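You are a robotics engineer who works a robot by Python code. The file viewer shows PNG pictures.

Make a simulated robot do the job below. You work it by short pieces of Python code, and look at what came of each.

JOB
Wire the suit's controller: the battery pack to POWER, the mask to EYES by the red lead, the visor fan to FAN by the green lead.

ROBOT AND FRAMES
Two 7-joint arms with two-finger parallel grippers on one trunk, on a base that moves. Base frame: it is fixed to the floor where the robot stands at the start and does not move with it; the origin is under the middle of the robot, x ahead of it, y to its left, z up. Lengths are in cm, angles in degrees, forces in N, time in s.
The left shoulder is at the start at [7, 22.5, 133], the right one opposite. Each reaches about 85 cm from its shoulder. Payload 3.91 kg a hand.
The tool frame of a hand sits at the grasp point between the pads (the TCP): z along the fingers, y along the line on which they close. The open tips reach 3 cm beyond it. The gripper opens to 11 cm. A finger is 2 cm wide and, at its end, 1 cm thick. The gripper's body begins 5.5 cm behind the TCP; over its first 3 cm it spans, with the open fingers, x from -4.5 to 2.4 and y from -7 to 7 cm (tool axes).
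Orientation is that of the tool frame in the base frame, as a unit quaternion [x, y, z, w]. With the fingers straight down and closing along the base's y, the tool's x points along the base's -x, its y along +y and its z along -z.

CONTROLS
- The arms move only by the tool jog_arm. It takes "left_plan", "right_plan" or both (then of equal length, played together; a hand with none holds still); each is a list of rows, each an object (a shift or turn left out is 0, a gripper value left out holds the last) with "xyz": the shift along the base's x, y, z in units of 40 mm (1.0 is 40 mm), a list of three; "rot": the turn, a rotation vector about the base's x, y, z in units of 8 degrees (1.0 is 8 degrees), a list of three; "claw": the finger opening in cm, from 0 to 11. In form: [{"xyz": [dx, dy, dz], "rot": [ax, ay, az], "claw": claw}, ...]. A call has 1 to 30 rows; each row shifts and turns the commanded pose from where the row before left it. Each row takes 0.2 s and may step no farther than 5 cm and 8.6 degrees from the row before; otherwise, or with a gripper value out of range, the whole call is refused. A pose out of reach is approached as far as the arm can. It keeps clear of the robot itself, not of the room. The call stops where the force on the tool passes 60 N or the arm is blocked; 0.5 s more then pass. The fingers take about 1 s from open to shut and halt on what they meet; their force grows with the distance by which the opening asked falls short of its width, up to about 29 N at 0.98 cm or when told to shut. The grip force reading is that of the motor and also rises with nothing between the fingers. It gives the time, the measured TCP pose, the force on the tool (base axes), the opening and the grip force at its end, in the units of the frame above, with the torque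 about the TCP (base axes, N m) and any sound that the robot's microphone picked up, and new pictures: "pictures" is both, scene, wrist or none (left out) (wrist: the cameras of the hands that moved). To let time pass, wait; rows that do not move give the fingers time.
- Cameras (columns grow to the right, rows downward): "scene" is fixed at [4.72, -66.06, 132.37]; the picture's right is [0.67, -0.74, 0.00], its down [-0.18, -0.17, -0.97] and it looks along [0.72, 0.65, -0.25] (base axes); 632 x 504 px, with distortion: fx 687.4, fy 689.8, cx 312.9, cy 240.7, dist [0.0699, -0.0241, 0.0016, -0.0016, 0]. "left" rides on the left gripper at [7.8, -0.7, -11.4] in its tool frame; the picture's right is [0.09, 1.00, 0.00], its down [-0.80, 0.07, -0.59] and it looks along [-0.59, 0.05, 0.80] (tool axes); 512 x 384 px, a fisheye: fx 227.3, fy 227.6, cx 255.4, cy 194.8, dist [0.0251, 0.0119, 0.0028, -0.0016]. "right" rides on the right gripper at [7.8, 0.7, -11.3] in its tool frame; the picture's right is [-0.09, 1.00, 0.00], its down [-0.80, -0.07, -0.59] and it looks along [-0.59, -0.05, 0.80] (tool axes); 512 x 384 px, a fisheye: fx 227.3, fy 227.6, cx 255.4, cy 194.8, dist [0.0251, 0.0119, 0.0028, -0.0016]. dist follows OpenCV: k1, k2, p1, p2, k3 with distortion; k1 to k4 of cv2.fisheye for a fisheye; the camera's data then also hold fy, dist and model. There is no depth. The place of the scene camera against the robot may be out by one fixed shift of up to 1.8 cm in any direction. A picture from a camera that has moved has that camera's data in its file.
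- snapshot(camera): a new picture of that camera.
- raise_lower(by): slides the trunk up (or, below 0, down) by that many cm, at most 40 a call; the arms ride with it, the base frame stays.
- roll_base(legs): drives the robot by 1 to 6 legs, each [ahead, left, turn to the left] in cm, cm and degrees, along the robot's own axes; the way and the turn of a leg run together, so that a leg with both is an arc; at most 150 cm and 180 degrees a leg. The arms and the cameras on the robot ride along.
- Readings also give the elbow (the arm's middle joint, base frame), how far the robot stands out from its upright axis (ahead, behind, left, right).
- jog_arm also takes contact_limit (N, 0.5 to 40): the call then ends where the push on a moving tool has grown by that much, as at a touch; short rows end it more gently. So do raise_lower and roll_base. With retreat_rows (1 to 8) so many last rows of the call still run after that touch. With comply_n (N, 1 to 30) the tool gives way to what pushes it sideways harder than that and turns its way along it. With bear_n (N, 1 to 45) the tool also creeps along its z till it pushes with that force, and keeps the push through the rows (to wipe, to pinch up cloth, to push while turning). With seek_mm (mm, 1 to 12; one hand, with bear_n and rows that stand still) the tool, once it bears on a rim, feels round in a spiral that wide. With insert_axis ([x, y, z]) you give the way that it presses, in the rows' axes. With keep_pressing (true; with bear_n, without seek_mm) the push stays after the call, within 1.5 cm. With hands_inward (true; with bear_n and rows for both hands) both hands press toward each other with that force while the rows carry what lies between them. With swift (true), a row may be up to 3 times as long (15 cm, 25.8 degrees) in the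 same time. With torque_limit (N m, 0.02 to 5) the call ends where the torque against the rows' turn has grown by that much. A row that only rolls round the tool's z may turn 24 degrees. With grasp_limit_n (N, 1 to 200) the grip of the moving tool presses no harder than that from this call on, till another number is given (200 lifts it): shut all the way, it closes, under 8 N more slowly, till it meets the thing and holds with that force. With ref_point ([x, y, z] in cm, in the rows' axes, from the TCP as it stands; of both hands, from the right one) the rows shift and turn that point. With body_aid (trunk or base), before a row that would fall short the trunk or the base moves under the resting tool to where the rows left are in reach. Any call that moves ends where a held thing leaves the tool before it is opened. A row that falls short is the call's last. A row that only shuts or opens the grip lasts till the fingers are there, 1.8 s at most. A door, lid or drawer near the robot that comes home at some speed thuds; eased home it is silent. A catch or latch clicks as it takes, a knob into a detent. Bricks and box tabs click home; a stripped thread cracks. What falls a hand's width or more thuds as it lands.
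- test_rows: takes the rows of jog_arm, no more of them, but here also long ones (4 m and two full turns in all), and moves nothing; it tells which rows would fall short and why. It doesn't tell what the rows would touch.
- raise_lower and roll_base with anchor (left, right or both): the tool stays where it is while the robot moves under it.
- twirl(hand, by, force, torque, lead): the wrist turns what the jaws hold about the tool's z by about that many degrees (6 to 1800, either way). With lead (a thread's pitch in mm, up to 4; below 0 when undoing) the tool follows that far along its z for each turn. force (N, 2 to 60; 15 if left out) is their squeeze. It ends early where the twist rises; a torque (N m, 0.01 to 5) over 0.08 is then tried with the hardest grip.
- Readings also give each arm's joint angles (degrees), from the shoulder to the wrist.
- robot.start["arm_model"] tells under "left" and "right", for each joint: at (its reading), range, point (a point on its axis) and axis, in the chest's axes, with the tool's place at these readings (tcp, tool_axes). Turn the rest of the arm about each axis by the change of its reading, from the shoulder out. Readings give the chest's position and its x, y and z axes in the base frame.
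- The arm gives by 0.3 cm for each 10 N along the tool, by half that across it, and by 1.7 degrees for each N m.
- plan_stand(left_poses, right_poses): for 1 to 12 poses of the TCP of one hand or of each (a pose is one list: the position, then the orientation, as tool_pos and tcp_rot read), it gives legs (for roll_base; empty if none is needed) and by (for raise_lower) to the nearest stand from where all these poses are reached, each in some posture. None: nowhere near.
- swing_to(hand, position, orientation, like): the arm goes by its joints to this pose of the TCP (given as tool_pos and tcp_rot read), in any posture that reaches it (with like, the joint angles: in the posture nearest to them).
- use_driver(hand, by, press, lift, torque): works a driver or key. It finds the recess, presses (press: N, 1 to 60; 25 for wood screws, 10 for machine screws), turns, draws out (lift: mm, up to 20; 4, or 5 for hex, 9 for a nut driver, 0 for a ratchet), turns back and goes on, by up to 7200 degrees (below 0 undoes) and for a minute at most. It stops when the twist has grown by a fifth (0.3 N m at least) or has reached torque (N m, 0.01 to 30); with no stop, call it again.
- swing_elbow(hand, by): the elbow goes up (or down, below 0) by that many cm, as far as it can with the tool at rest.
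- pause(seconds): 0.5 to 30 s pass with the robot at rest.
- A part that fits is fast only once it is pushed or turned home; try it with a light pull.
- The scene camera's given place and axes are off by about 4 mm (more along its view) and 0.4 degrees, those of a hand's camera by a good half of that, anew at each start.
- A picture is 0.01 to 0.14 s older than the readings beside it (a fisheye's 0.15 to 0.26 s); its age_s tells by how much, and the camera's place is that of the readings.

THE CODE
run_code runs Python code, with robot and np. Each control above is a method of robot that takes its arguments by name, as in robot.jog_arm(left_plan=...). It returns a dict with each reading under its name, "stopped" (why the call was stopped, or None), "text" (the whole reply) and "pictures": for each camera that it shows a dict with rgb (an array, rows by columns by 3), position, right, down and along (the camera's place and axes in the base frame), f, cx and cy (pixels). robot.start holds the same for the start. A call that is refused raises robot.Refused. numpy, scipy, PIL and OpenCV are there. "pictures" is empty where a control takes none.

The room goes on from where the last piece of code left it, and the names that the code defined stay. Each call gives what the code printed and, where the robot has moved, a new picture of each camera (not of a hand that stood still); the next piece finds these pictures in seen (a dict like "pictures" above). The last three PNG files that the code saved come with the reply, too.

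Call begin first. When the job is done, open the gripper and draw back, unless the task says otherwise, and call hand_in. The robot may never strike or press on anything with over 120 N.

Request:
begin()

```text
The code runs in /workdir/runs/start0.
time: 0.0
left_tool_pos: [49.56, 13.78, 128.35]
left_tcp_rot: [0.0, 1.0, 0.0, 0.0]
left_force: [0.0, -0.1, -0.1]
left_wrist_torque: [0.02, -0.01, -0.03]
left_grip_width: 10.98
left_finger_force: 0.1
left_joint angles: [139.4, 23.5, -120.5, 90.5, -83.7, 43.9, 147.1]
left_elbow: [25.71, 32.8, 153.82]
right_tool_pos: [43.14, -24.72, 126.15]
right_tcp_rot: [0.0, 1.0, 0.0, 0.001]
right_force: [0.1, 0.6, -0.2]
right_wrist_torque: [0.0, 0.01, 0.04]
right_grip_width: 11.0
right_finger_force: 0.0
right_joint angles: [-21.7, 140.6, 39.3, 112.1, -74.5, 44.1, 145.8]
right_elbow: [17.19, -40.63, 154.44]
trunk travel left (down, up): [-82.5, 11.5]
robot x, y, heading: [-0.18, -0.3, -0.1]
stands out: [54.7, 26.5, 40.6, 48.6]
chest position: [0.55, -0.06, 132.92]
chest axes: [[1.0, 0.0, -0.0038], [0.0, 1.0, 0.0005], [0.0038, -0.0005, 1.0]]
at 0 s; pictures: scene, right, left
```

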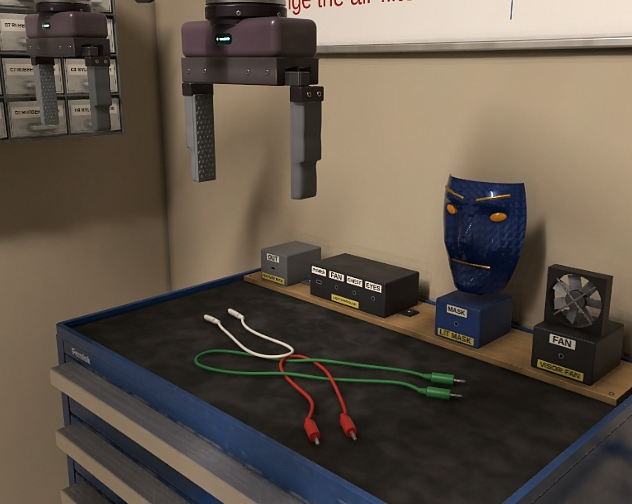

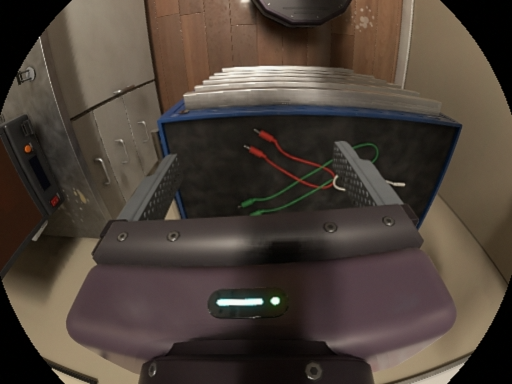

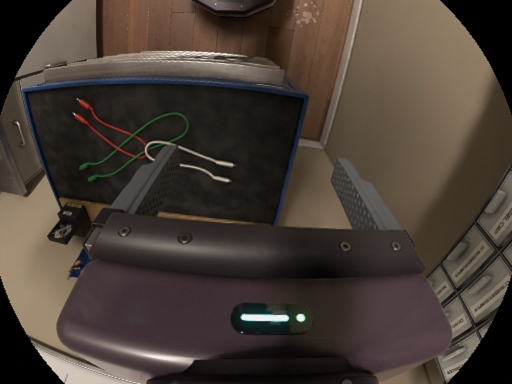

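```python
import numpy as np, cv2
from PIL import Image
from scipy.spatial.transform import Rotation as R
print(robot.start.keys())
for k,v in robot.start['pictures'].items():
    print(k,{a:(b if a!='rgb' else b.shape) for a,b in v.items()})
print(robot.start['arm_model'])
def crop(pic,box,s,name):
    im=Image.fromarray(np.asarray(pic['rgb']).astype(np.uint8)).crop(box)
    im=im.resize((im.width*s,im.height*s),Image.BICUBIC); im.save(name)
P=robot.start['pictures']
crop(P['scene'],(240,220,440,340),6,'a.png')
crop(P['scene'],(180,290,480,460),4,'b.png')
crop(P['scene'],(420,240,632,420),5,'c.png')
```

```text
dict_keys(['stopped', 'text', 'time', 'left_tool_pos', 'left_tcp_rot', 'left_force', 'left_wrist_torque', 'left_grip_width', 'left_finger_force', 'left_joint angles', 'left_elbow', 'right_tool_pos', 'right_tcp_rot', 'right_force', 'right_wrist_torque', 'right_grip_width', 'right_finger_force', 'right_joint angles', 'right_elbow', 'trunk travel left (down, up)', 'robot x, y, heading', 'stands out', 'chest position', 'chest axes', 'pictures', 'arm_model'])
scene {'position': array([  4.72, -66.06, 132.37]), 'right': array([ 0.668 , -0.7441,  0.    ]), 'down': array([-0.1846, -0.1657, -0.9688]), 'along': array([ 0.7209,  0.6471, -0.248 ]), 'f': 687.4, 'cx': 312.9, 'cy': 240.7, 'fy': 689.8, 'dist': array([ 0.0699, -0.0241,  0.0016, -0.0016,  0.    ]), 'model': 'radial', 'age_s': 0.123, 'rgb': (504, 632, 3)}
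right {'position': array([ 35.25, -23.97, 137.41]), 'right': array([ 8.790e-02,  9.962e-01, -2.000e-04]), 'down': array([ 0.8009, -0.0705,  0.5946]), 'along': array([ 0.5923, -0.0525, -0.804 ]), 'f': 227.3, 'cx': 255.4, 'cy': 194.8, 'fy': 227.6, 'dist': array([ 0.0251,  0.0119,  0.0028, -0.0016]), 'model': 'fisheye', 'age_s': 0.165, 'rgb': (384, 512, 3)}
left {'position': array([ 41.71,  13.15, 139.76]), 'right': array([-0.088 ,  0.9961, -0.0011]), 'down': array([0.8017, 0.0714, 0.5934]), 'along': array([ 0.5912,  0.0513, -0.8049]), 'f': 227.3, 'cx': 255.4, 'cy': 194.8, 'fy': 227.6, 'dist': array([ 0.0251,  0.0119,  0.0028, -0.0016]), 'model': 'fisheye', 'age_s': 0.215, 'rgb': (384, 512, 3)}
{'left': {'at': [139.38, 23.46, -120.52, 90.52, -83.74, 43.94, 147.12], 'range': [[-66.0, 170.0], [-23.0, 147.0], [-147.0, 147.0], [2.0, 144.0], [-84.0, 84.0], [-115.0, 115.0], [-172.0, 172.0]], 'point': [[6.49, 15.57, 0.04], [6.49, 22.57, 0.03], [11.84, 26.16, 6.32], [25.54, 32.94, 20.85], [43.95, 11.1, 20.14], [48.36, 13.92, 14.76], [48.39, 13.92, 9.26]], 'axis': [[0.0, -1.0, 0.0005], [-0.7615, 0.0003, 0.6481], [-0.5946, -0.3984, -0.6984], [0.525, 0.4656, -0.7125], [-0.6, -0.3913, -0.6978], [-0.5428, 0.8399, -0.0042], [-0.0068, 0.0006, 1.0]], 'slides': [False, False, False, False, False, False, False], 'tcp': [48.48, 13.91, -4.24], 'tool_axes': [[-1.0, 0.0001, -0.0068], [0.0001, 1.0, -0.0006], [0.0068, -0.0006, -1.0]]}, 'right': {'at': [-21.69, 140.63, 39.29, 112.12, -74.51, 44.14, 145.82], 'range': [[-66.0, 170.0], [-23.0, 147.0], [-147.0, 147.0], [2.0, 144.0], [-84.0, 84.0], [-115.0, 115.0], [-172.0, 172.0]], 'point': [[6.49, -15.43, 0.05], [6.49, -22.43, 0.06], [9.04, -28.13, 6.53], [16.71, -40.47, 21.83], [37.75, -21.55, 17.89], [42.11, -24.49, 12.54], [42.15, -24.49, 7.04]], 'axis':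 [[0.0, -1.0, 0.0005], [-0.9306, 0.0002, 0.366], [0.2829, -0.634, 0.7197], [-0.4096, 0.5987, 0.6883], [0.5887, -0.4029, 0.7008], [0.5622, 0.827, 0.0032], [0.0069, -0.0008, -1.0]], 'slides': [False, False, False, False, False, False, False], 'tcp': [42.24, -24.5, -6.46], 'tool_axes': [[-1.0, 0.0005, -0.0069], [0.0006, 1.0, -0.0008], [0.0069, -0.0008, -1.0]]}}
at 0 s; pictures: a.png, b.png, c.png
```

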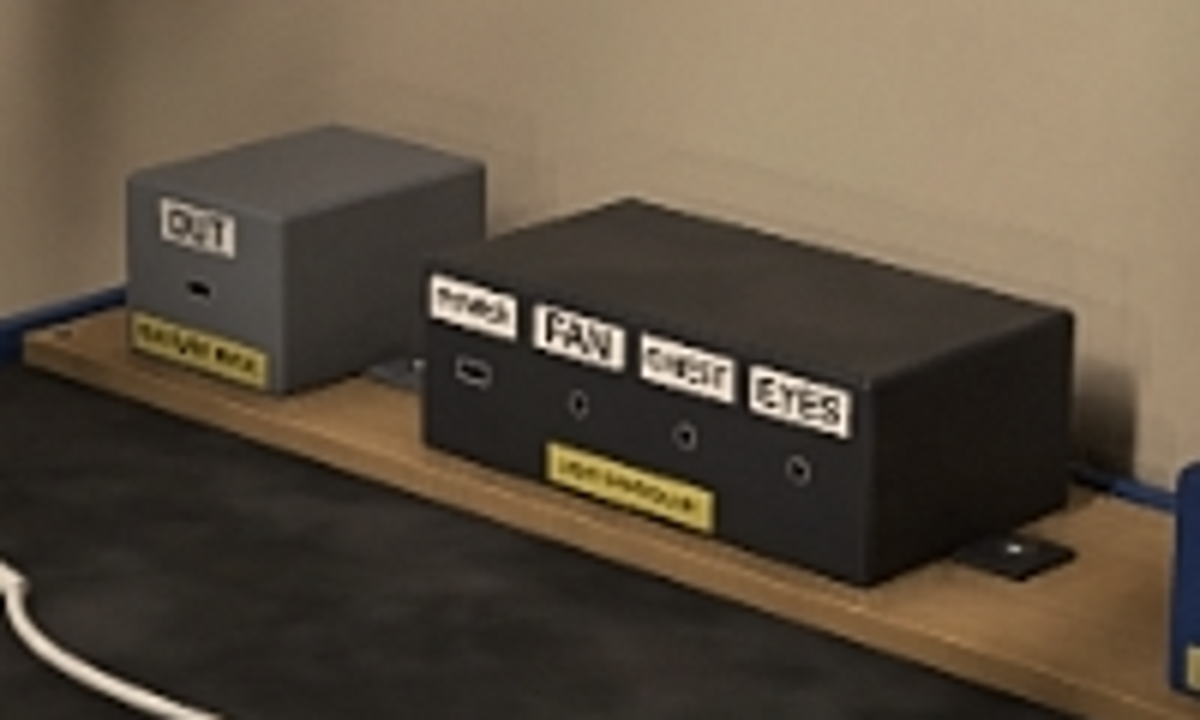

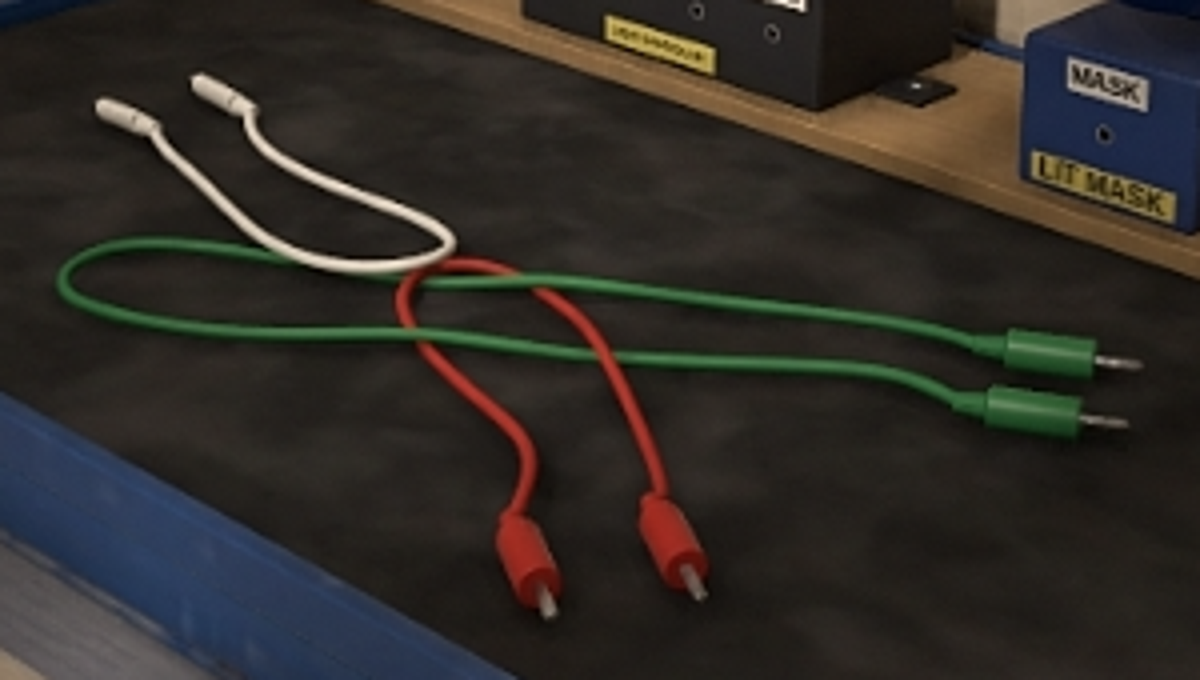

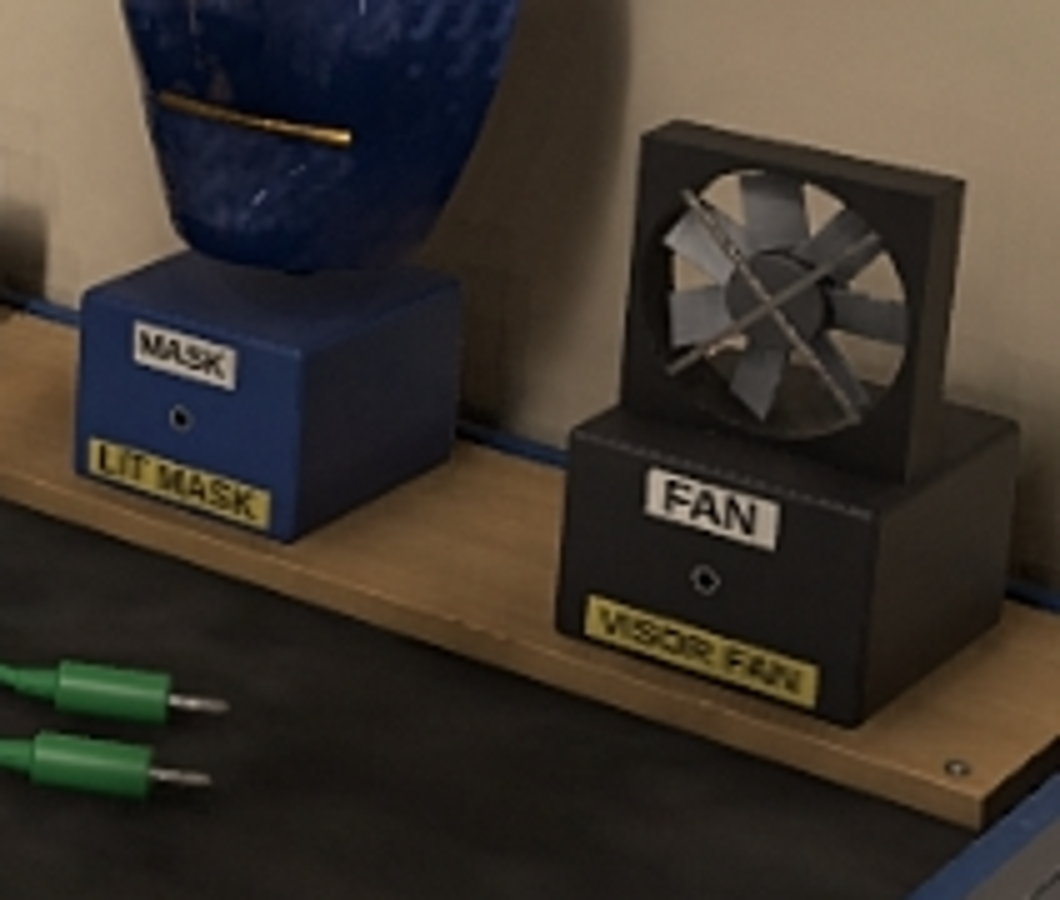

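```python
def ray(pic,u,v):
    K=np.array([[pic['f'],0,pic['cx']],[0,pic.get('fy',pic['f']),pic['cy']],[0,0,1.]])
    p=np.array([[[u,v]]],float)
    if pic['model']=='fisheye':
        xd=(u-pic['cx'])/pic['f']; yd=(v-pic['cy'])/pic['fy']; td=np.hypot(xd,yd); k=pic['dist']; t=td
        for _ in range(20):
            f=t*(1+k[0]*t**2+k[1]*t**4+k[2]*t**6+k[3]*t**8)-td
            t-=f/(1+3*k[0]*t**2+5*k[1]*t**4+7*k[2]*t**6+9*k[3]*t**8)
        s=np.sin(t)/max(td,1e-9); c=np.array([xd*s,yd*s,np.cos(t)])
    else:
        n=cv2.undistortPoints(p,K,np.array(pic['dist']))[0,0]; c=np.array([n[0],n[1],1])
    d=c[0]*pic['right']+c[1]*pic['down']+c[2]*pic['along']
    return np.array(pic['position'],float),d/np.linalg.norm(d)
def proj(pic,X):
    X=np.array(X,float)-pic['position']
    c=np.linalg.solve(np.array([pic['right'],pic['down'],pic['along']]).T,X)
    k=pic['dist']
    if pic['model']=='fisheye':
        r=np.hypot(c[0],c[1]); t=np.arctan2(r,c[2]); td=t*(1+k[0]*t**2+k[1]*t**4+k[2]*t**6+k[3]*t**8)
        x,y=c[0]/max(r,1e-9)*td,c[1]/max(r,1e-9)*td
    else:
        a,b=c[0]/c[2],c[1]/c[2]; r2=a*a+b*b; q=1+k[0]*r2+k[1]*r2*r2+k[4]*r2**3
        x=a*q+2*k[2]*a*b+k[3]*(r2+2*a*a); y=b*q+k[2]*(r2+2*b*b)+2*k[3]*a*b
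    return np.array([pic['f']*x+pic['cx'],pic['fy']*y+pic['cy']])
def tri(obs):
    A=np.zeros((3,3));b=np.zeros(3)
    for pic,u,v in obs:
        o,d=ray(pic,u,v); M=np.eye(3)-np.outer(d,d); A+=M; b+=M@o
    X=np.linalg.solve(A,b)
    return X,[np.round(proj(p,X)-[u,v],1) for p,u,v in obs]
def hit(pic,u,v,ax,val):
    o,d=ray(pic,u,v); return o+d*(val-o[ax])/d[ax]
np.set_printoptions(precision=2,suppress=True)
from PIL import ImageDraw
def zoom(pic,box,s,name,marks=[],gamma=1.0,step=10):
    a=np.asarray(pic['rgb']).astype(float)
    a=(255*(a/255)**gamma).astype(np.uint8)
    im=Image.fromarray(a).crop(box)
    im=im.resize((im.width*s,im.height*s),Image.BICUBIC)
    d=ImageDraw.Draw(im)
    for u in range((box[0]//step+1)*step,box[2],step):
        x=(u-box[0]+.5)*s; d.line([x,0,x,8],fill=(255,255,0)); d.text((x+2,8),str(u),fill=(255,255,0))
    for v in range((box[1]//step+1)*step,box[3],step):
        y=(v-box[1]+.5)*s; d.line([0,y,8,y],fill=(255,255,0)); d.text((10,y-5),str(v),fill=(255,255,0))
    for m in marks:
        u,v=proj(pic,m) if len(m)==3 else m
        x=(u-box[0]+.5)*s;y=(v-box[1]+.5)*s
        d.line([x-5,y,x+5,y],fill=(0,255,255)); d.line([x,y-5,x,y+5],fill=(0,255,255))
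    im.save(name)
zoom(P['left'],(40,70,270,250),5,'a.png')
zoom(P['right'],(210,100,440,240),5,'b.png')
print(tri([(P['scene'],318,444),(P['left'],77,99),(P['right'],254,130)]))
print(tri([(P['scene'],356,440),(P['left'],73,114),(P['right'],244,147)]))
print(tri([(P['scene'],205,316),(P['left'],233,165),(P['right'],404,185)]))
print(tri([(P['scene'],229,310),(P['left'],229,181)]))
```

```text
(array([ 50.46, -25.74,  96.36]), [array([ 0.3, -1.4]), array([ 0.7, -1.2]), array([-0.8,  1. ])])
(array([ 53.84, -27.97,  96.27]), [array([ 1.6, -2.1]), array([ 0.8, -1.6]), array([-0.4,  0.7])])
(array([65.88, 10.45, 96.26]), [array([-0.3, -0.9]), array([ 0.6, -0.6]), array([-0.8,  0.3])])
(array([70.13,  9.64, 96.21]), [array([ 1. , -0.7]), array([ 0.4, -0.7])])
at 0 s; pictures: a.png, b.png
```

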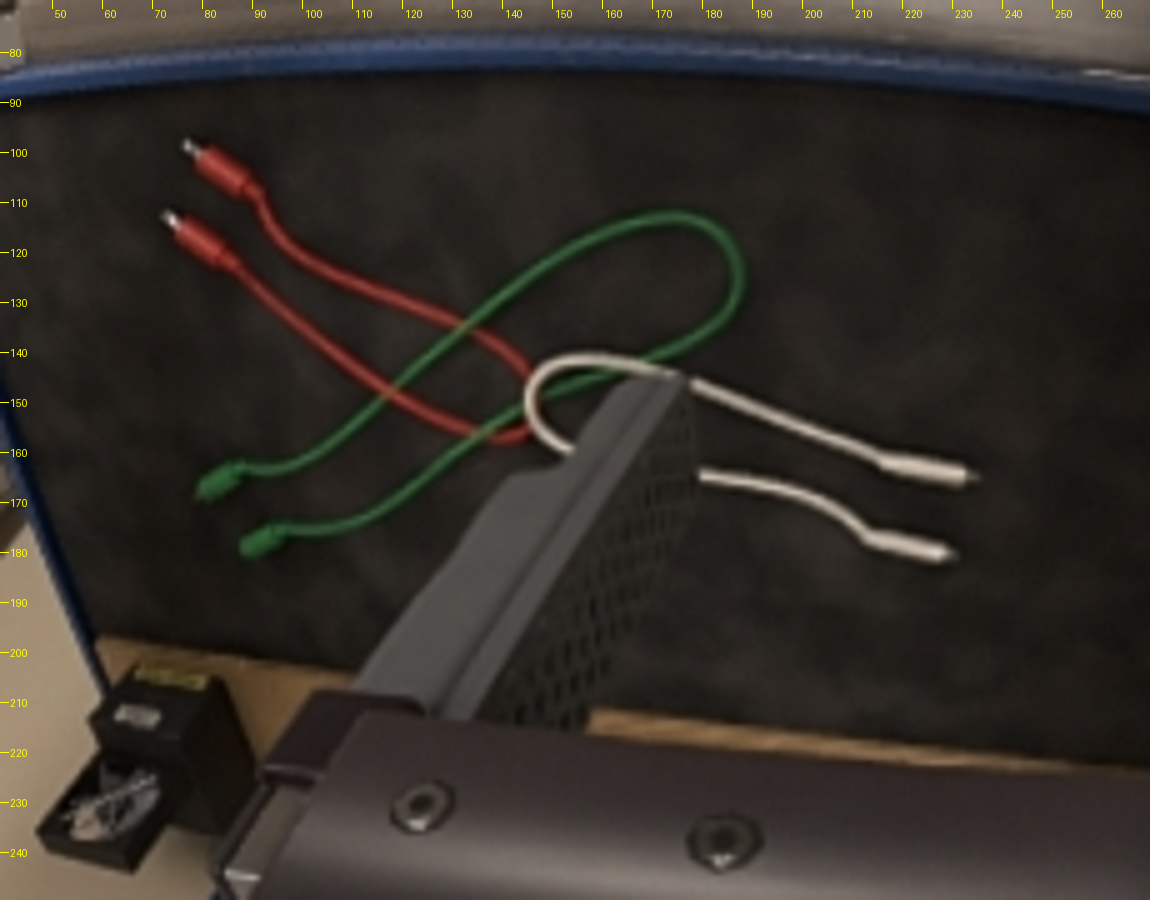

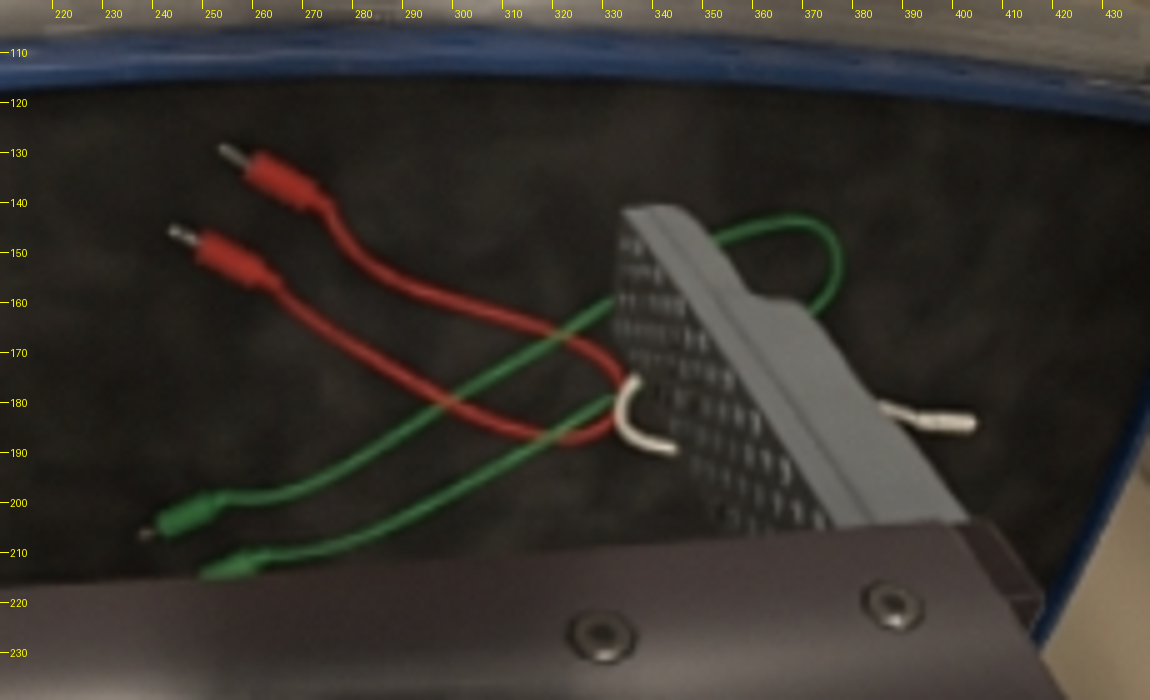

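```python
S=P['scene']
for n,(u,v) in dict(boardFL=(244,281),boardFR=(616,406),cartNL=(57,324),cartFL=(256,268)).items():
    print(n,hit(S,u,v,2,95.7))
for n,(u,v) in dict(batL=(261,278.5),batR=(286,285.5),ctlL=(310.5,294),ctlR=(384,317.5),ctlRb=(418,305),maskL=(435,335),maskR=(478,348),fanL=(531,366),fanR=(591,385),fanRb=(620,365)).items():
    print(n,hit(S,u,v,2,97.2))
print(tri([(S,562,341),(P['left'],67,212.5)]))
print(tri([(S,561,370),(P['left'],74,205)]))
for n,(u,v) in dict(g1tip=(465.5,381),g1b=(431,377.5),g2tip=(462,396),g2b=(426,391),gloop=(195,360),redloop=(285,357),whiteloop=(293,351)).items():
    print(n,hit(S,u,v,2,96.2))
```

```text
boardFL [82.19 19.67 95.7 ]
boardFR [ 79.23 -44.16  95.7 ]
cartNL [50.45 24.85 95.7 ]
cartFL [89.05 23.87 95.7 ]
batL [81.88 15.04 97.2 ]
batR [81.97  9.22 97.2 ]
ctlL [81.46  3.33 97.2 ]
ctlR [ 80.8  -11.49  97.2 ]
ctlRb [ 88.54 -12.16  97.2 ]
maskL [ 80.08 -20.45  97.2 ]
maskR [ 80.05 -26.84  97.2 ]
fanL [ 79.5  -34.17  97.2 ]
fanR [ 79.32 -41.29  97.2 ]
fanRb [ 87.04 -41.81  97.2 ]
(array([ 80.49, -37.39, 101.39]), [array([ 1.9, -3. ]), array([ 0.7, -1.2])])
(array([ 80.76, -37.46,  97.65]), [array([ 1.8, -2.7]), array([ 0.6, -1.1])])
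g1tip [ 72.47 -29.43  96.2 ]
g1b [ 70.52 -25.94  96.2 ]
g2tip [ 68.85 -31.05  96.2 ]
g2b [ 67.15 -27.41  96.2 ]
gloop [54.9  -1.02 96.2 ]
redloop [63.08 -8.89 96.2 ]
whiteloop [65.13 -8.36 96.2 ]
at 0 s; pictures: none, as the robot has not moved
```

```python
R0=R.from_quat([0,1,0,0])
def ori(yaw=0,pitch=0,roll=0):
    return R.from_euler('z',yaw,degrees=True)*R.from_euler('x',roll,degrees=True)*R.from_euler('y',-pitch,degrees=True)*R0
last=dict(robot.start)
def upd(r):
    global last
    last={**last,**r}; return r
def pose(h): return np.array(last[h+'_tool_pos'],float),R.from_quat(last[h+'_tcp_rot'])
def rows(p0,r0,p1,r1,claw=None,v=3.0,w=7.0):
    dp=np.array(p1,float)-p0; dr=np.degrees((r1*r0.inv()).as_rotvec())
    n=int(max(1,np.ceil(np.linalg.norm(dp)/v),np.ceil(np.linalg.norm(dr)/w)))
    out=[]
    for i in range(n):
        row={'xyz':list(map(float,dp/n/4)),'rot':list(map(float,dr/n/8))}
        if claw is not None: row['claw']=float(claw)
        out.append(row)
    return out
def show(h,r=None):
    r=r or last; p,q=pose(h)
    e=(q*R0.inv()).as_euler('ZXY',degrees=True)
    print(h,'t',last['time'],'pos',p,'yaw/pitch/roll',np.array([e[0],-e[2],e[1]]),'F',last[h+'_force'],'T',last[h+'_wrist_torque'],'w',last[h+'_grip_width'],'gf',last[h+'_finger_force'],'J',last[h+'_joint angles'],'stop',r.get('stopped'))
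def go(h,p=None,q=None,claw=None,v=3.0,w=7.0,pics='none',quiet=False,**kw):
    p0,q0=pose(h)
    p=p0 if p is None else p; q=q0 if q is None else q
    rs=rows(p0,q0,p,q,claw,v,w)
    while rs:
        r=upd(robot.jog_arm(**{h+'_plan':rs[:30]},pictures=pics,**kw)); rs=rs[30:]
        if r['stopped']: break
    if not quiet: show(h,r)
    return r
def test(h,wps):
    p0,q0=pose(h); rs=[]
    for p,q in wps:
        rs+=rows(p0,q0,p,q,v=12,w=25); p0,q0=np.array(p,float),q
    r=robot.test_rows(**{h+'_plan':rs}); print(len(rs),r['text']); return r
test('left',[((72,6,106),ori(0,30))])
test('left',[((66,8,110),ori(80,0)),((66,8,99),ori(80,0))])
test('right',[((72,-24,106),ori(0,30))])
test('right',[((52,-24,110),ori(-120,0)),((52,-24,99),ori(-120,0))])
test('right',[((52,-24,110),ori(-120,25)),((52,-24,99),ori(-120,25))])
test('right',[((70,-28,110),ori(-63,25)),((70,-28,99),ori(-63,25))])
```

```text
3 every row is in reach
5 left hand would fall short: row 2, 3, 4, 5 (row 2: joint 5, 7 at its end (1 is at the shoulder); short by 3.0 cm and 10.0 degrees; another posture of the arm reaches the last pose; with body_aid the robot looks for a place from which the rows are in reach)
3 right hand would fall short: row 3 (row 3: joint 1, 2 at its end (1 is at the shoulder); short by 7.1 cm and 5.0 degrees; another posture of the arm reaches the last pose; with body_aid the robot looks for a place from which the rows are in reach)
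6 right hand would fall short: row 2, 3, 4, 5, 6 (row 2: joint 5, 7 at its end (1 is at the shoulder); short by 2.8 cm and 19.0 degrees; another posture of the arm reaches the last pose; with body_aid the robot looks for a place from which the rows are in reach)
6 right hand would fall short: row 2, 3, 4, 5, 6 (row 2: joint 5, 7 at its end (1 is at the shoulder); short by 3.2 cm and 21.0 degrees; another posture of the arm reaches the last pose; with body_aid the robot looks for a place from which the rows are in reach)
4 right hand would fall short: row 2, 3, 4 (row 2: joint 2, 5, 7 at its end (1 is at the shoulder); short by 2.0 cm and 4.0 degrees; another posture of the arm reaches the last pose; with body_aid the robot looks for a place from which the rows are in reach)
at 0 s; pictures: scene
```

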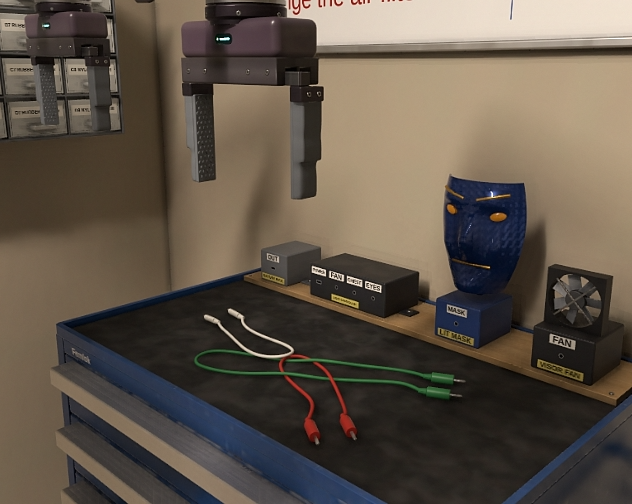

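```python
from scipy.optimize import least_squares
AM=robot.start['arm_model']
def chest(): return np.array(last['chest position'],float),np.array(last['chest axes'],float).T
def fk(h,j,ch=None,full=False):
    m=AM[h]; Rm=np.eye(3); t=np.zeros(3); pts=[]
    for i in range(7):
        a=np.array(m['axis'][i]); a=a/np.linalg.norm(a); p=np.array(m['point'][i])
        pts.append(Rm@p+t)
        Ri=R.from_rotvec(a*np.radians(j[i]-m['at'][i])).as_matrix()
        t=t+Rm@(p-Ri@p); Rm=Rm@Ri
    cp,cR=ch or chest()
    pos=cp+cR@(Rm@np.array(m['tcp'])+t); rot=R.from_matrix(cR@Rm@np.array(m['tool_axes']).T)
    if full: return pos,rot,[cp+cR@p for p in pts]
    return pos,rot
for h in ('left','right'):
    p,q=fk(h,last[h+'_joint angles']); print(p,q.as_quat())
def ik(h,p,q,j0,ch=None,wc=0.02):
    rg=np.array(AM[h]['range']); mid=rg.mean(1); half=(rg[:,1]-rg[:,0])/2
    def f(j):
        pp,qq=fk(h,j,ch)
        return np.r_[pp-p,np.degrees((qq*q.inv()).as_rotvec())*0.3,wc*10*((j-mid)/half)**3]
    s=least_squares(f,np.clip(j0,rg[:,0]+.1,rg[:,1]-.1),bounds=(rg[:,0],rg[:,1]),max_nfev=60)
    return s.x,np.linalg.norm(s.fun[:6]),np.min(np.minimum(s.x-rg[:,0],rg[:,1]-s.x))
for z in (0,15,30):
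    print(z,hit(P['right'],300,26,2,z),hit(P['left'],235,16,2,z))
print(tri([(P['right'],183,94),(S,53,370)]))
print(hit(P['right'],310,91,2,92),hit(P['left'],160,65,2,92),hit(P['right'],290,67,2,20))
zoom(P['right'],(150,0,512,140),3,'a.png',step=20)
zoom(P['left'],(0,0,360,140),3,'b.png',step=20)
```

```text
[ 49.05  13.85 128.54] [ 0.  1. -0.  0.]
[ 42.79 -24.56 126.29] [0. 1. 0. 0.]
0 [23.72  1.64  0.  ] [23.55  0.11  0.  ]
15 [24.98 -1.15 15.  ] [25.5   1.51 15.  ]
30 [26.24 -3.95 30.  ] [27.45  2.91 30.  ]
(array([ 31.43, -28.32, 115.08]), [array([ 19.9, -79.9]), array([112.3, -48.8])])
[ 44.23 -13.92  92.  ] [45.43 -6.34 92.  ] [45.73 -7.9  20.  ]
at 0 s; pictures: a.png, b.png
```

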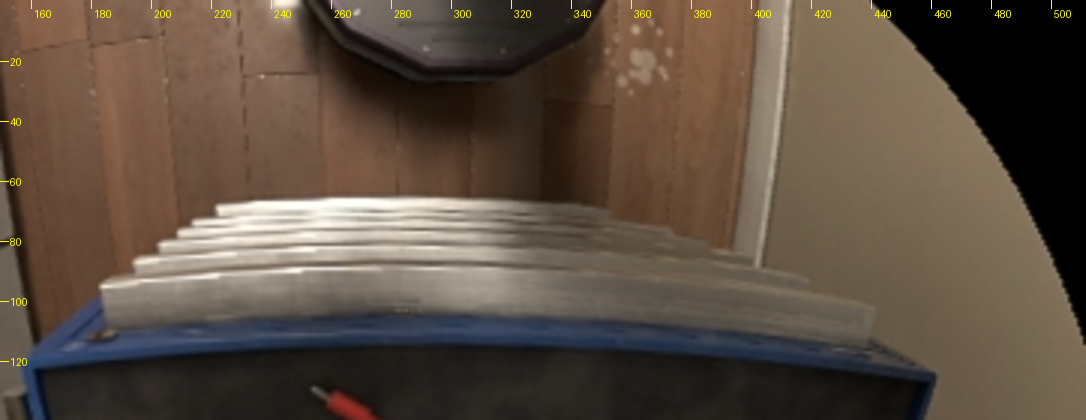

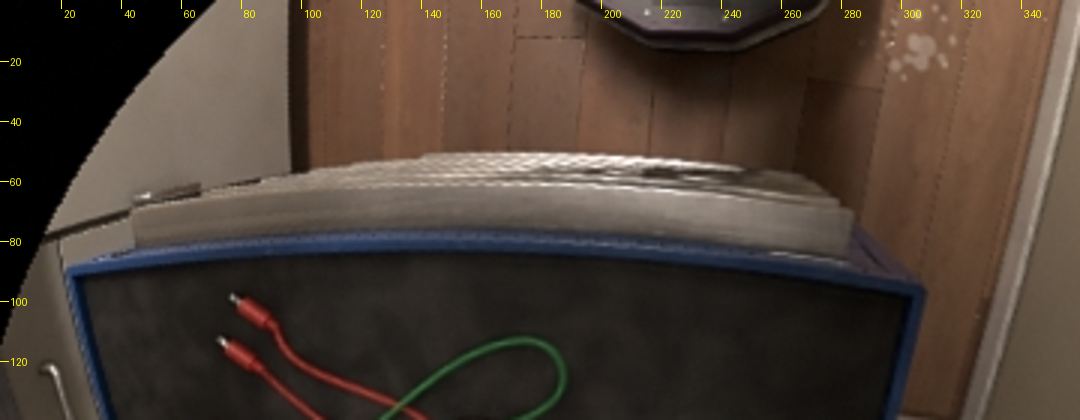

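```python
import time
rng=np.random.default_rng(0)
def sols(h,p,q,ch,n=12):
    rg=np.array(AM[h]['range']); out=[]
    for i in range(n):
        j0=rg[:,0]+rng.random(7)*(rg[:,1]-rg[:,0])
        j,e,m=ik(h,np.array(p,float),q,j0,ch)
        if e<0.3 and not any(np.abs(j-o[0]).max()<10 for o in out): out.append((j,e,m))
    return sorted(out,key=lambda o:-o[2])
def follow(h,j,wps,ch):
    for p,q in wps:
        p0,q0=fk(h,j,ch); mm=99
        for s in (0.34,0.67,1):
            j,e,m=ik(h,p0+(np.array(p)-p0)*s,R.from_rotvec((q*q0.inv()).as_rotvec()*s)*q0,j,ch); mm=min(m,mm)
        print('    ->',np.round(j),round(e,2),round(mm),'elbow',fk(h,j,ch,True)[2][3])
t0=time.time()
for dz in (0,):
  ch=(np.array([14.5,0,133+dz]),np.eye(3))
  print('LEFT')
  for j,e,m in sols('left',(77.5,12,102),ori(0,15),ch)[:3]:
    print(np.round(j),round(m),fk('left',j,ch,True)[2][3])
    follow('left',j,[((67,8,99),ori(80,15)),((77.5,1,102),ori(0,15))],ch)
  print('RIGHT')
  for j,e,m in sols('right',(76,-23,102),ori(0,25),ch)[:3]:
    print(np.round(j),round(m),fk('right',j,ch,True)[2][3])
    follow('right',j,[((52,-23,99),ori(-120,25)),((76,-9,102),ori(0,25)),((70,-28,99),ori(-63,25)),((76,-37,102),ori(0,25)),((76,-2,102),ori(0,25))],ch)
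print(time.time()-t0)
```

```text
LEFT
[ 34.  -4. -15.  77.  11. -96.   4.] 19 [ 39.31  20.06 109.33]
    -> [  31.    3.  -38.   84.   17. -115.   96.] 0.0 0 elbow [ 37.78  22.98 108.11]
    -> [ 42. -11. -16.  63. -37. -93.  56.] 0.0 7 elbow [ 42.3   16.51 112.72]
[  91.   20. -103.   65.  -68.   -5.  136.] 16 [ 49.9   30.82 133.1 ]
    -> [  31.    3.  -38.   84.   17. -115.   96.] 0.0 0 elbow [ 37.78  22.98 108.11]
    -> [ 42. -11. -16.  63. -37. -93.  56.] 0.0 7 elbow [ 42.3   16.51 112.72]
RIGHT
[ 24.   0.   7.  90. -32. -89.  25.] 23 [ 35.19 -22.83 106.57]
    -> [  -6.   20.  -16.  122.    0. -115.  136.] 4.83 0 elbow [ 19.93 -32.05 104.6 ]
    -> [ 29.  -1. -15.  85. -30. -89.  45.] 0.0 6 elbow [ 37.13 -21.66 107.71]
    -> [  22.   21.  -22.   93.    9. -103.   70.] 0.0 12 elbow [ 33.39 -32.37 107.54]
    -> [ 30.   4.  28.  83. -41. -88.  13.] 0.0 21 elbow [ 37.41 -25.31 108.04]
    -> [ 35.  -3. -24.  78. -36. -88.  60.] 0.0 20 elbow [ 39.64 -20.05 109.61]
[ 81.  44. -90.  84. -63. -21. 125.] 21 [ 43.56 -42.   129.7 ]
    -> [  -6.   20.  -16.  122.    0. -115.  136.] 4.83 0 elbow [ 19.93 -32.05 104.6 ]
    -> [ 29.  -1. -15.  85. -30. -89.  45.] 0.0 6 elbow [ 37.13 -21.66 107.71]
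    -> [  22.   21.  -22.   93.    9. -103.   70.] 0.0 12 elbow [ 33.39 -32.37 107.54]
    -> [ 30.   4.  28.  83. -41. -88.  13.] 0.0 21 elbow [ 37.41 -25.31 108.04]
    -> [ 35.  -3. -24.  78. -36. -88.  60.] 0.0 20 elbow [ 39.64 -20.05 109.61]
5.539074897766113
at 0 s; pictures: none, as the robot has not moved
```

```python
r=upd(robot.roll_base(legs=[[13,0,0]])); print(r['text'])
```

```text
time: 2.0
left_tool_pos: [62.31, 13.82, 128.35]
left_tcp_rot: [-0.002, 1.0, 0.001, -0.003]
left_force: [0.7, 0.2, 0.7]
left_wrist_torque: [0.0, -0.01, 0.0]
left_grip_width: 10.98
left_finger_force: 0.2
left_joint angles: [139.3, 23.3, -120.6, 90.3, -83.8, 44.0, 147.0]
left_elbow: [38.87, 32.78, 153.7]
right_tool_pos: [56.19, -24.57, 126.06]
right_tcp_rot: [-0.001, 1.0, 0.0, -0.002]
right_force: [-0.2, -0.9, -0.1]
right_wrist_torque: [0.0, -0.01, 0.04]
right_grip_width: 11.0
right_finger_force: 0.1
right_joint angles: [-21.9, 140.8, 39.3, 111.9, -74.5, 44.2, 145.7]
right_elbow: [30.15, -40.35, 154.42]
trunk travel left (down, up): [-82.5, 11.5]
robot x, y, heading: [12.38, -0.05, 0.2]
stands out: [55.0, 26.5, 40.5, 48.5]
chest position: [13.28, 0.0, 133.0]
chest axes: [[1.0, 0.0025, -0.0055], [-0.0025, 1.0, 0.0005], [0.0055, -0.0005, 1.0]]
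at 2 s; pictures: scene, right, left
```

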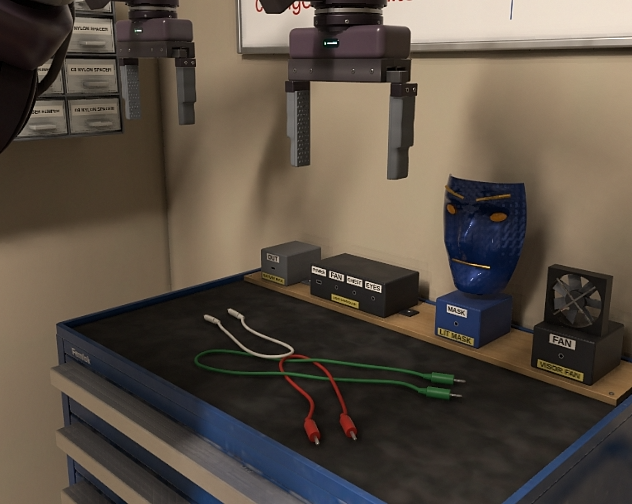

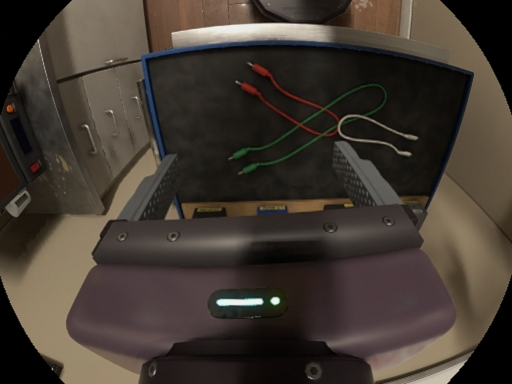

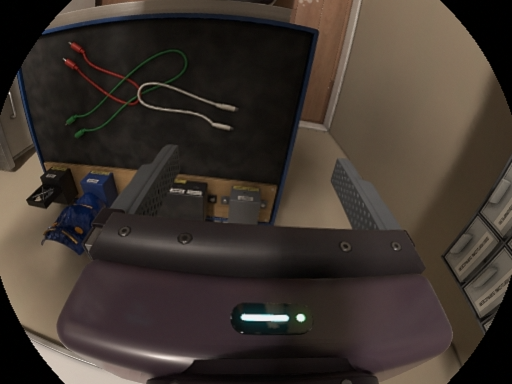

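```python
P1={k:v for k,v in seen.items()}
def scan(h,p,q,ch=None,n=6):
    ch=ch or chest(); rg=np.array(AM[h]['range']); p=np.array(p,float)
    _,_,pts=fk(h,AM[h]['at'],ch,True); sh=pts[1]
    wr=p-q.apply([0,0,19.0]); ax=wr-sh; d=np.linalg.norm(ax); ax/=d
    up=np.array([0,0,1.])-ax*ax[2]; up/=np.linalg.norm(up); out=np.cross(up,ax)*(1 if h=='left' else -1)
    rad=np.sqrt(max(30.2**2-d*d/4,1))
    print(h,p,'d',round(d,1))
    for sw in (0,30,60,90,120,150):
        el=(sh+wr)/2+rad*(np.cos(np.radians(sw))*up+np.sin(np.radians(sw))*out); found=[]
        def f(j):
            pp,qq,pts=fk(h,j,ch,True)
            return np.r_[pp-p,np.degrees((qq*q.inv()).as_rotvec())*0.3,0.1*(pts[3]-el)]
        for i in range(n):
            s=least_squares(f,rg[:,0]+rng.random(7)*(rg[:,1]-rg[:,0]),bounds=(rg[:,0],rg[:,1]),max_nfev=40)
            if np.linalg.norm(s.fun)<0.3 and not any(np.abs(s.x-o).max()<10 for o in found):
                found.append(s.x); print('  sw',sw,np.round(s.x),'m',round(np.min(np.minimum(s.x-rg[:,0],rg[:,1]-s.x))),'el',np.round(el))
scan('left',(77.5,12,102),ori(0,15))
scan('left',(77.5,1,102),ori(0,15))
scan('left',(67,8,99),ori(80,15))
scan('right',(76.5,-23.5,102),ori(0,25))
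scan('right',(76.5,-2,102),ori(0,25))
scan('right',(52,-22,99),ori(-120,25))
scan('right',(70,-28,99),ori(-63,25))
```

```text
left [ 77.5  12.  102. ] d 55.4
  sw 60 [  91.   17. -104.   60.  -68.   -3.  134.] m 16 el [ 50.  27. 133.]
  sw 90 [ 76.  17. -73.  55. -79. -26. 121.] m 5 el [ 49.  29. 127.]
  sw 120 [ 67.  14. -52.  53. -84. -44. 113.] m 0 el [ 47.  28. 121.]
left [ 77.5   1.  102. ] d 58.5
  sw 60 [ 86.  -2. -94.  41. -73. -10. 132.] m 11 el [ 49.  18. 130.]
  sw 90 [ 76.  -2. -68.  38. -78. -35. 120.] m 6 el [ 49.  19. 127.]
  sw 120 [ 67.  -4. -43.  38. -78. -59. 108.] m 6 el [ 48.  18. 123.]
  sw 150 [ 60.  -7. -26.  42. -72. -76.  95.] m 12 el [ 46.  16. 120.]
left [67.  8. 99.] d 52.7
right [ 76.5 -23.5 102. ] d 50.6
  sw 120 [ 51.  33. -37.  75. -78. -48. 102.] m 6 el [ 42. -37. 118.]
  sw 150 [ 40.  18.  -8.  74. -81. -71.  84.] m 3 el [ 40. -31. 112.]
right [ 76.5  -2.  102. ] d 54.5
  sw 90 [ 76.  10. -79.  62. -72. -35. 133.] m 12 el [ 49. -24. 126.]
  sw 120 [ 61.   7. -51.  61. -76. -58. 116.] m 8 el [ 47. -23. 120.]
right [ 52. -22.  99.] d 40.6
  sw 30 [ 115.   16. -143.  107.  -65.   20.  -73.] m 4 el [ 48. -28. 142.]
right [ 70. -28.  99.] d 49.5
  sw 30 [ 109.   21. -143.   84.  -60.    2. -147.] m 4 el [ 48. -30. 139.]
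  sw 60 [  92.   33. -111.   78.  -79.  -18. -159.] m 5 el [ 47. -37. 133.]
at 2 s; pictures: none, as the robot has not moved
```

```python
def scan2(h,p,q,ch=None,n=60,top=6):
    ch=ch or chest(); rg=np.array(AM[h]['range']); p=np.array(p,float); found=[]
    def f(j):
        pp,qq=fk(h,j,ch); return np.r_[pp-p,np.degrees((qq*q.inv()).as_rotvec())*0.3]
    for i in range(n):
        s=least_squares(f,rg[:,0]+rng.random(7)*(rg[:,1]-rg[:,0]),bounds=(rg[:,0],rg[:,1]),max_nfev=30)
        if np.linalg.norm(s.fun)<0.2:
            found.append((s.x,np.min(np.minimum(s.x-rg[:,0],rg[:,1]-s.x)),fk(h,s.x,ch,True)[2][3]))
    found.sort(key=lambda o:-o[1]); keep=[]
    for o in found:
        if not any(np.abs(o[0]-k[0]).max()<25 for k in keep): keep.append(o)
    print(h,p)
    for j,m,el in keep[:top]: print('  ',np.round(j),'m',round(m),'el',np.round(el))
    return keep
scan2('left',(77.5,12,102),ori(0,15))
scan2('left',(77.5,1,102),ori(0,15))
scan2('left',(67,8,99),ori(80,15))
scan2('right',(67,8,99),ori(80,15))
scan2('right',(77.5,12,102),ori(0,15))
scan2('right',(76.5,-23.5,102),ori(0,25))
scan2('right',(52,-22,99),ori(-120,25))
scan2('left',(52,-22,99),ori(-120,25))
scan2('left',(76.5,-23.5,102),ori(0,25))
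scan2('right',(70,-28,99),ori(-63,25));
```

```text
left [ 77.5  12.  102. ]
   [ 42.  -5.  -1.  65. -57. -94.  60.] m 18 el [ 41.  20. 112.]
   [ 36.  -5. -10.  73.  -7. -95.  18.] m 18 el [ 39.  20. 110.]
   [ 37.  -5. -17.  72.  25. -95.  -7.] m 18 el [ 39.  20. 110.]
   [ 42.  -7. -21.  65.  56. -94. -34.] m 16 el [ 41.  18. 112.]
   [ 81.  18. -82.  57. -76. -19. 125.] m 8 el [ 48.  30. 128.]
   [ 50.  -1.  -5.  55. -80. -88.  85.] m 4 el [ 44.  22. 115.]
left [ 77.5   1.  102. ]
   [  94.   -3. -114.   47.  -65.    7.  144.] m 19 el [ 50.  19. 134.]
   [ 55.  -8. -20.  47. -66. -82.  86.] m 15 el [ 45.  18. 118.]
   [ 47. -10. -16.  57. -42. -90.  60.] m 13 el [ 42.  17. 114.]
   [ 43. -11. -19.  62. -13. -92.  35.] m 12 el [ 41.  16. 113.]
   [ 83.  -1. -86.  41. -75. -17. 129.] m 9 el [ 49.  20. 129.]
   [ 69.  -3. -47.  38. -78. -54. 110.] m 6 el [ 48.  20. 123.]
left [67.  8. 99.]
   [ 105.   -3. -135.   72.  -64.   21. -117.] m 12 el [ 49.  20. 139.]
   [  31.   -0.  -32.   82.    2. -113.  105.] m 2 el [ 36.  21. 108.]
   [  29.   -6.  -20.   80.  -25. -114.  124.] m 1 el [ 36.  19. 108.]
   [  36.    4.  -45.   79.   33. -115.   84.] m 0 el [ 38.  23. 110.]
right [67.  8. 99.]
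   [  91.    2. -110.   65.  -57.   13.   78.] m 25 el [ 50. -21. 133.]
   [ 71.   1. -74.  56. -79. -17.  58.] m 5 el [ 48. -21. 124.]
   [ 28. -22. -22.  73.  25. -98. -75.] m 1 el [ 34. -10. 110.]
   [ 26. -23. -16.  74.  -2. -98. -54.] m 0 el [ 34. -10. 109.]
   [ 41. -23.   1.  54. -84. -94.  18.] m 0 el [ 40. -11. 114.]
right [ 77.5  12.  102. ]
   [ 64. -23. -28.  26. -33. -76.  67.] m 0 el [ 45. -10. 123.]
right [ 76.5 -23.5 102. ]
   [ 26.   1.   4.  87. -15. -88.  11.] m 24 el [ 35. -23. 107.]
   [ 26.  -1.  -1.  87.  15. -88. -15.] m 22 el [ 35. -22. 107.]
   [ 103.   37. -125.   83.  -47.   -5.  137.] m 22 el [ 44. -39. 138.]
   [ 78.  43. -84.  79. -65. -22. 120.] m 19 el [ 43. -41. 128.]
   [ 35.   8.   5.  77. -72. -82.  66.] m 12 el [ 38. -27. 110.]
   [ 60.  39. -55.  77. -73. -37. 109.] m 11 el [ 42. -40. 122.]
right [ 52. -22.  99.]
   [ 105.   25. -129.  104.  -80.   12.  -78.] m 4 el [ 47. -34. 139.]
left [ 52. -22.  99.]
   [ 78. -12. -94.  63. -66.   8.  45.] m 11 el [ 48.  14. 127.]
   [ 60. -15. -65.  55. -83. -21.  29.] m 1 el [ 45.  13. 119.]
left [ 76.5 -23.5 102. ]
right [ 70. -28.  99.]
   [ 101.   28. -127.   81.  -71.   -8. -154.] m 13 el [ 47. -35. 137.]
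   [  24.   19.  -19.   90.    1. -102.   75.] m 13 el [ 33. -31. 108.]
   [  24.   14.   -8.   88.  -34. -103.   99.] m 12 el [ 34. -29. 107.]
   [  32.   24.  -40.   85.   54. -105.   37.] m 10 el [ 36. -34. 110.]
   [  29.    6.    4.   81.  -71. -108.  125.] m 7 el [ 36. -26. 108.]
   [  41.   26.  -54.   78.   81. -112.   19.] m 3 el [ 39. -34. 113.]
at 2 s; pictures: none, as the robot has not moved
```

```python
def chs(dz=0,turn=0,dy=0,dx=0):
    Rm=R.from_euler('z',turn,degrees=True).as_matrix()
    return (np.array([12.4+dx,dy,133+dz])+Rm@[0.9,0,0],Rm)
for dz,turn in ((0,0),(6,0),(10,0),(10,-15)):
    print('L',dz,turn); ch=chs(dz,turn)
    follow('left',np.array([36,-5,-10,73,-7,-95,18.]),[((77.5,12,102),ori(0,15)),((67,8,99),ori(80,15)),((77.5,1,102),ori(0,15))],ch)
for dz,turn,dx in ((0,0,0),(10,0,0),(10,0,-6),(10,-15,0)):
    print('R',dz,turn,dx); ch=chs(dz,turn,0,dx)
    follow('right',np.array([26,1,4,87,-15,-88,11.]),[((76.5,-23.5,102),ori(0,25)),((52,-22,99),ori(-120,22)),((76.5,-9.5,102),ori(0,22)),((70,-28,99),ori(-63,22)),((76.5,-2,102),ori(0,22))],ch)
zoom(P1['left'],(20,140,290,270),5,'a.png',gamma=.7)
zoom(P1['left'],(190,90,260,140),14,'b.png',gamma=.7)
```

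```text
L 0 0
    -> [ 36.  -4. -14.  73.  11. -95.   4.] 0.0 18 elbow [ 39.    19.75 110.09]
    -> [  32.    2.  -38.   81.   18. -114.   95.] 0.0 1 elbow [ 37.32  22.51 108.62]
    -> [ 48. -10. -16.  56. -47. -90.  66.] 0.0 9 elbow [ 42.91  16.86 114.7 ]
L 6 0
    -> [ 40.   1. -11.  61. -49. -83.  58.] 0.0 19 elbow [ 40.48  22.68 117.23]
    -> [  30.    1.  -40.   74.   23. -105.   91.] 0.0 10 elbow [ 36.17  22.   113.84]
    -> [ 50.  -5. -27.  46. -51. -75.  75.] 0.0 17 elbow [ 43.87  18.83 121.44]
L 10 0
    -> [ 41.   5. -20.  55. -50. -73.  65.] 0.0 21 elbow [ 41.1   24.5  121.92]
    -> [ 28.  -0. -39.  68.  26. -99.  89.] 0.0 16 elbow [ 35.53  21.06 117.47]
    -> [ 51.  -4. -34.  41. -46. -67.  75.] 0.0 19 elbow [ 44.02  19.09 125.6 ]
L 10 -15
    -> [ 23.   9.   6.  77. -43. -84.  50.] 0.0 22 elbow [ 39.57  21.06 116.56]
    -> [  16.   13.  -27.   85.   24. -103.   93.] 0.0 12 elbow [ 36.69  22.95 115.35]
    -> [ 32.   7. -11.  67. -45. -81.  68.] 0.0 18 elbow [ 43.12  18.48 118.81]
R 0 0 0
    -> [ 28.   2.   7.  84. -40. -87.  33.] 0.0 25 elbow [ 35.83 -23.81 107.67]
    -> [  -4.   17.  -16.  121.    0. -115.  135.] 4.4 0 elbow [ 19.82 -30.7  104.16]
    -> [ 33.  -2. -12.  78. -35. -90.  47.] 0.0 6 elbow [ 37.96 -20.81 109.17]
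    -> [  24.   18.  -19.   90.   10. -103.   66.] 0.0 12 elbow [ 33.23 -30.99 107.57]
    -> [ 40.  -5. -21.  69. -42. -87.  63.] 0.0 16 elbow [ 40.44 -18.99 111.49]
R 10 0 0
    -> [ 28.  18. -13.  72. -46. -64.  56.] 0.0 30 elbow [ 35.21 -31.35 118.84]
    -> [   4.   20.  -28.  101.   16. -115.  130.] 0.01 0 elbow [ 23.43 -31.57 114.65]
    -> [ 38.   9. -30.  64. -45. -68.  71.] 0.0 10 elbow [ 39.45 -26.11 120.62]
    -> [ 21.  14. -23.  76.  27. -88.  55.] 0.0 27 elbow [ 32.13 -29.05 116.46]
    -> [ 45.   3. -41.  56. -45. -65.  81.] 0.0 26 elbow [ 42.24 -22.62 123.07]
R 10 0 -6
    -> [ 44.  18. -24.  51. -43. -54.  56.] 0.0 32 elbow [ 35.15 -30.85 123.65]
    -> [  15.   17.  -32.   88.   24. -114.  121.] 0.0 1 elbow [ 23.05 -30.13 115.52]
    -> [ 52.   5. -37.  41. -42. -56.  68.] 0.0 14 elbow [ 38.61 -23.73 126.14]
    -> [ 33.  13. -21.  60.  -6. -83.  82.] 0.0 32 elbow [ 31.53 -28.52 119.56]
    -> [ 55.  -6. -37.  32. -30. -59.  61.] 0.0 17 elbow [ 39.02 -18.21 127.27]
R 10 -15 0
    -> [ 50.   8. -44.  50. -47. -50.  66.] 0.0 30 elbow [ 36.11 -32.61 125.14]
    -> [  19.   11.  -48.   88.   25. -114.  122.] 0.0 1 elbow [ 23.39 -30.84 115.53]
    -> [ 53.  -9. -47.  39. -41. -56.  69.] 0.0 13 elbow [ 38.82 -24.13 126.51]
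    -> [ 37.   5. -35.  59. -15. -83.  91.] 0.0 22 elbow [ 32.02 -29.78 120.02]
    -> [ 52. -20. -44.  31. -25. -60.  56.] 0.01 3 elbow [ 38.77 -18.25 127.3 ]
at 2 s; pictures: a.png, b.png
```

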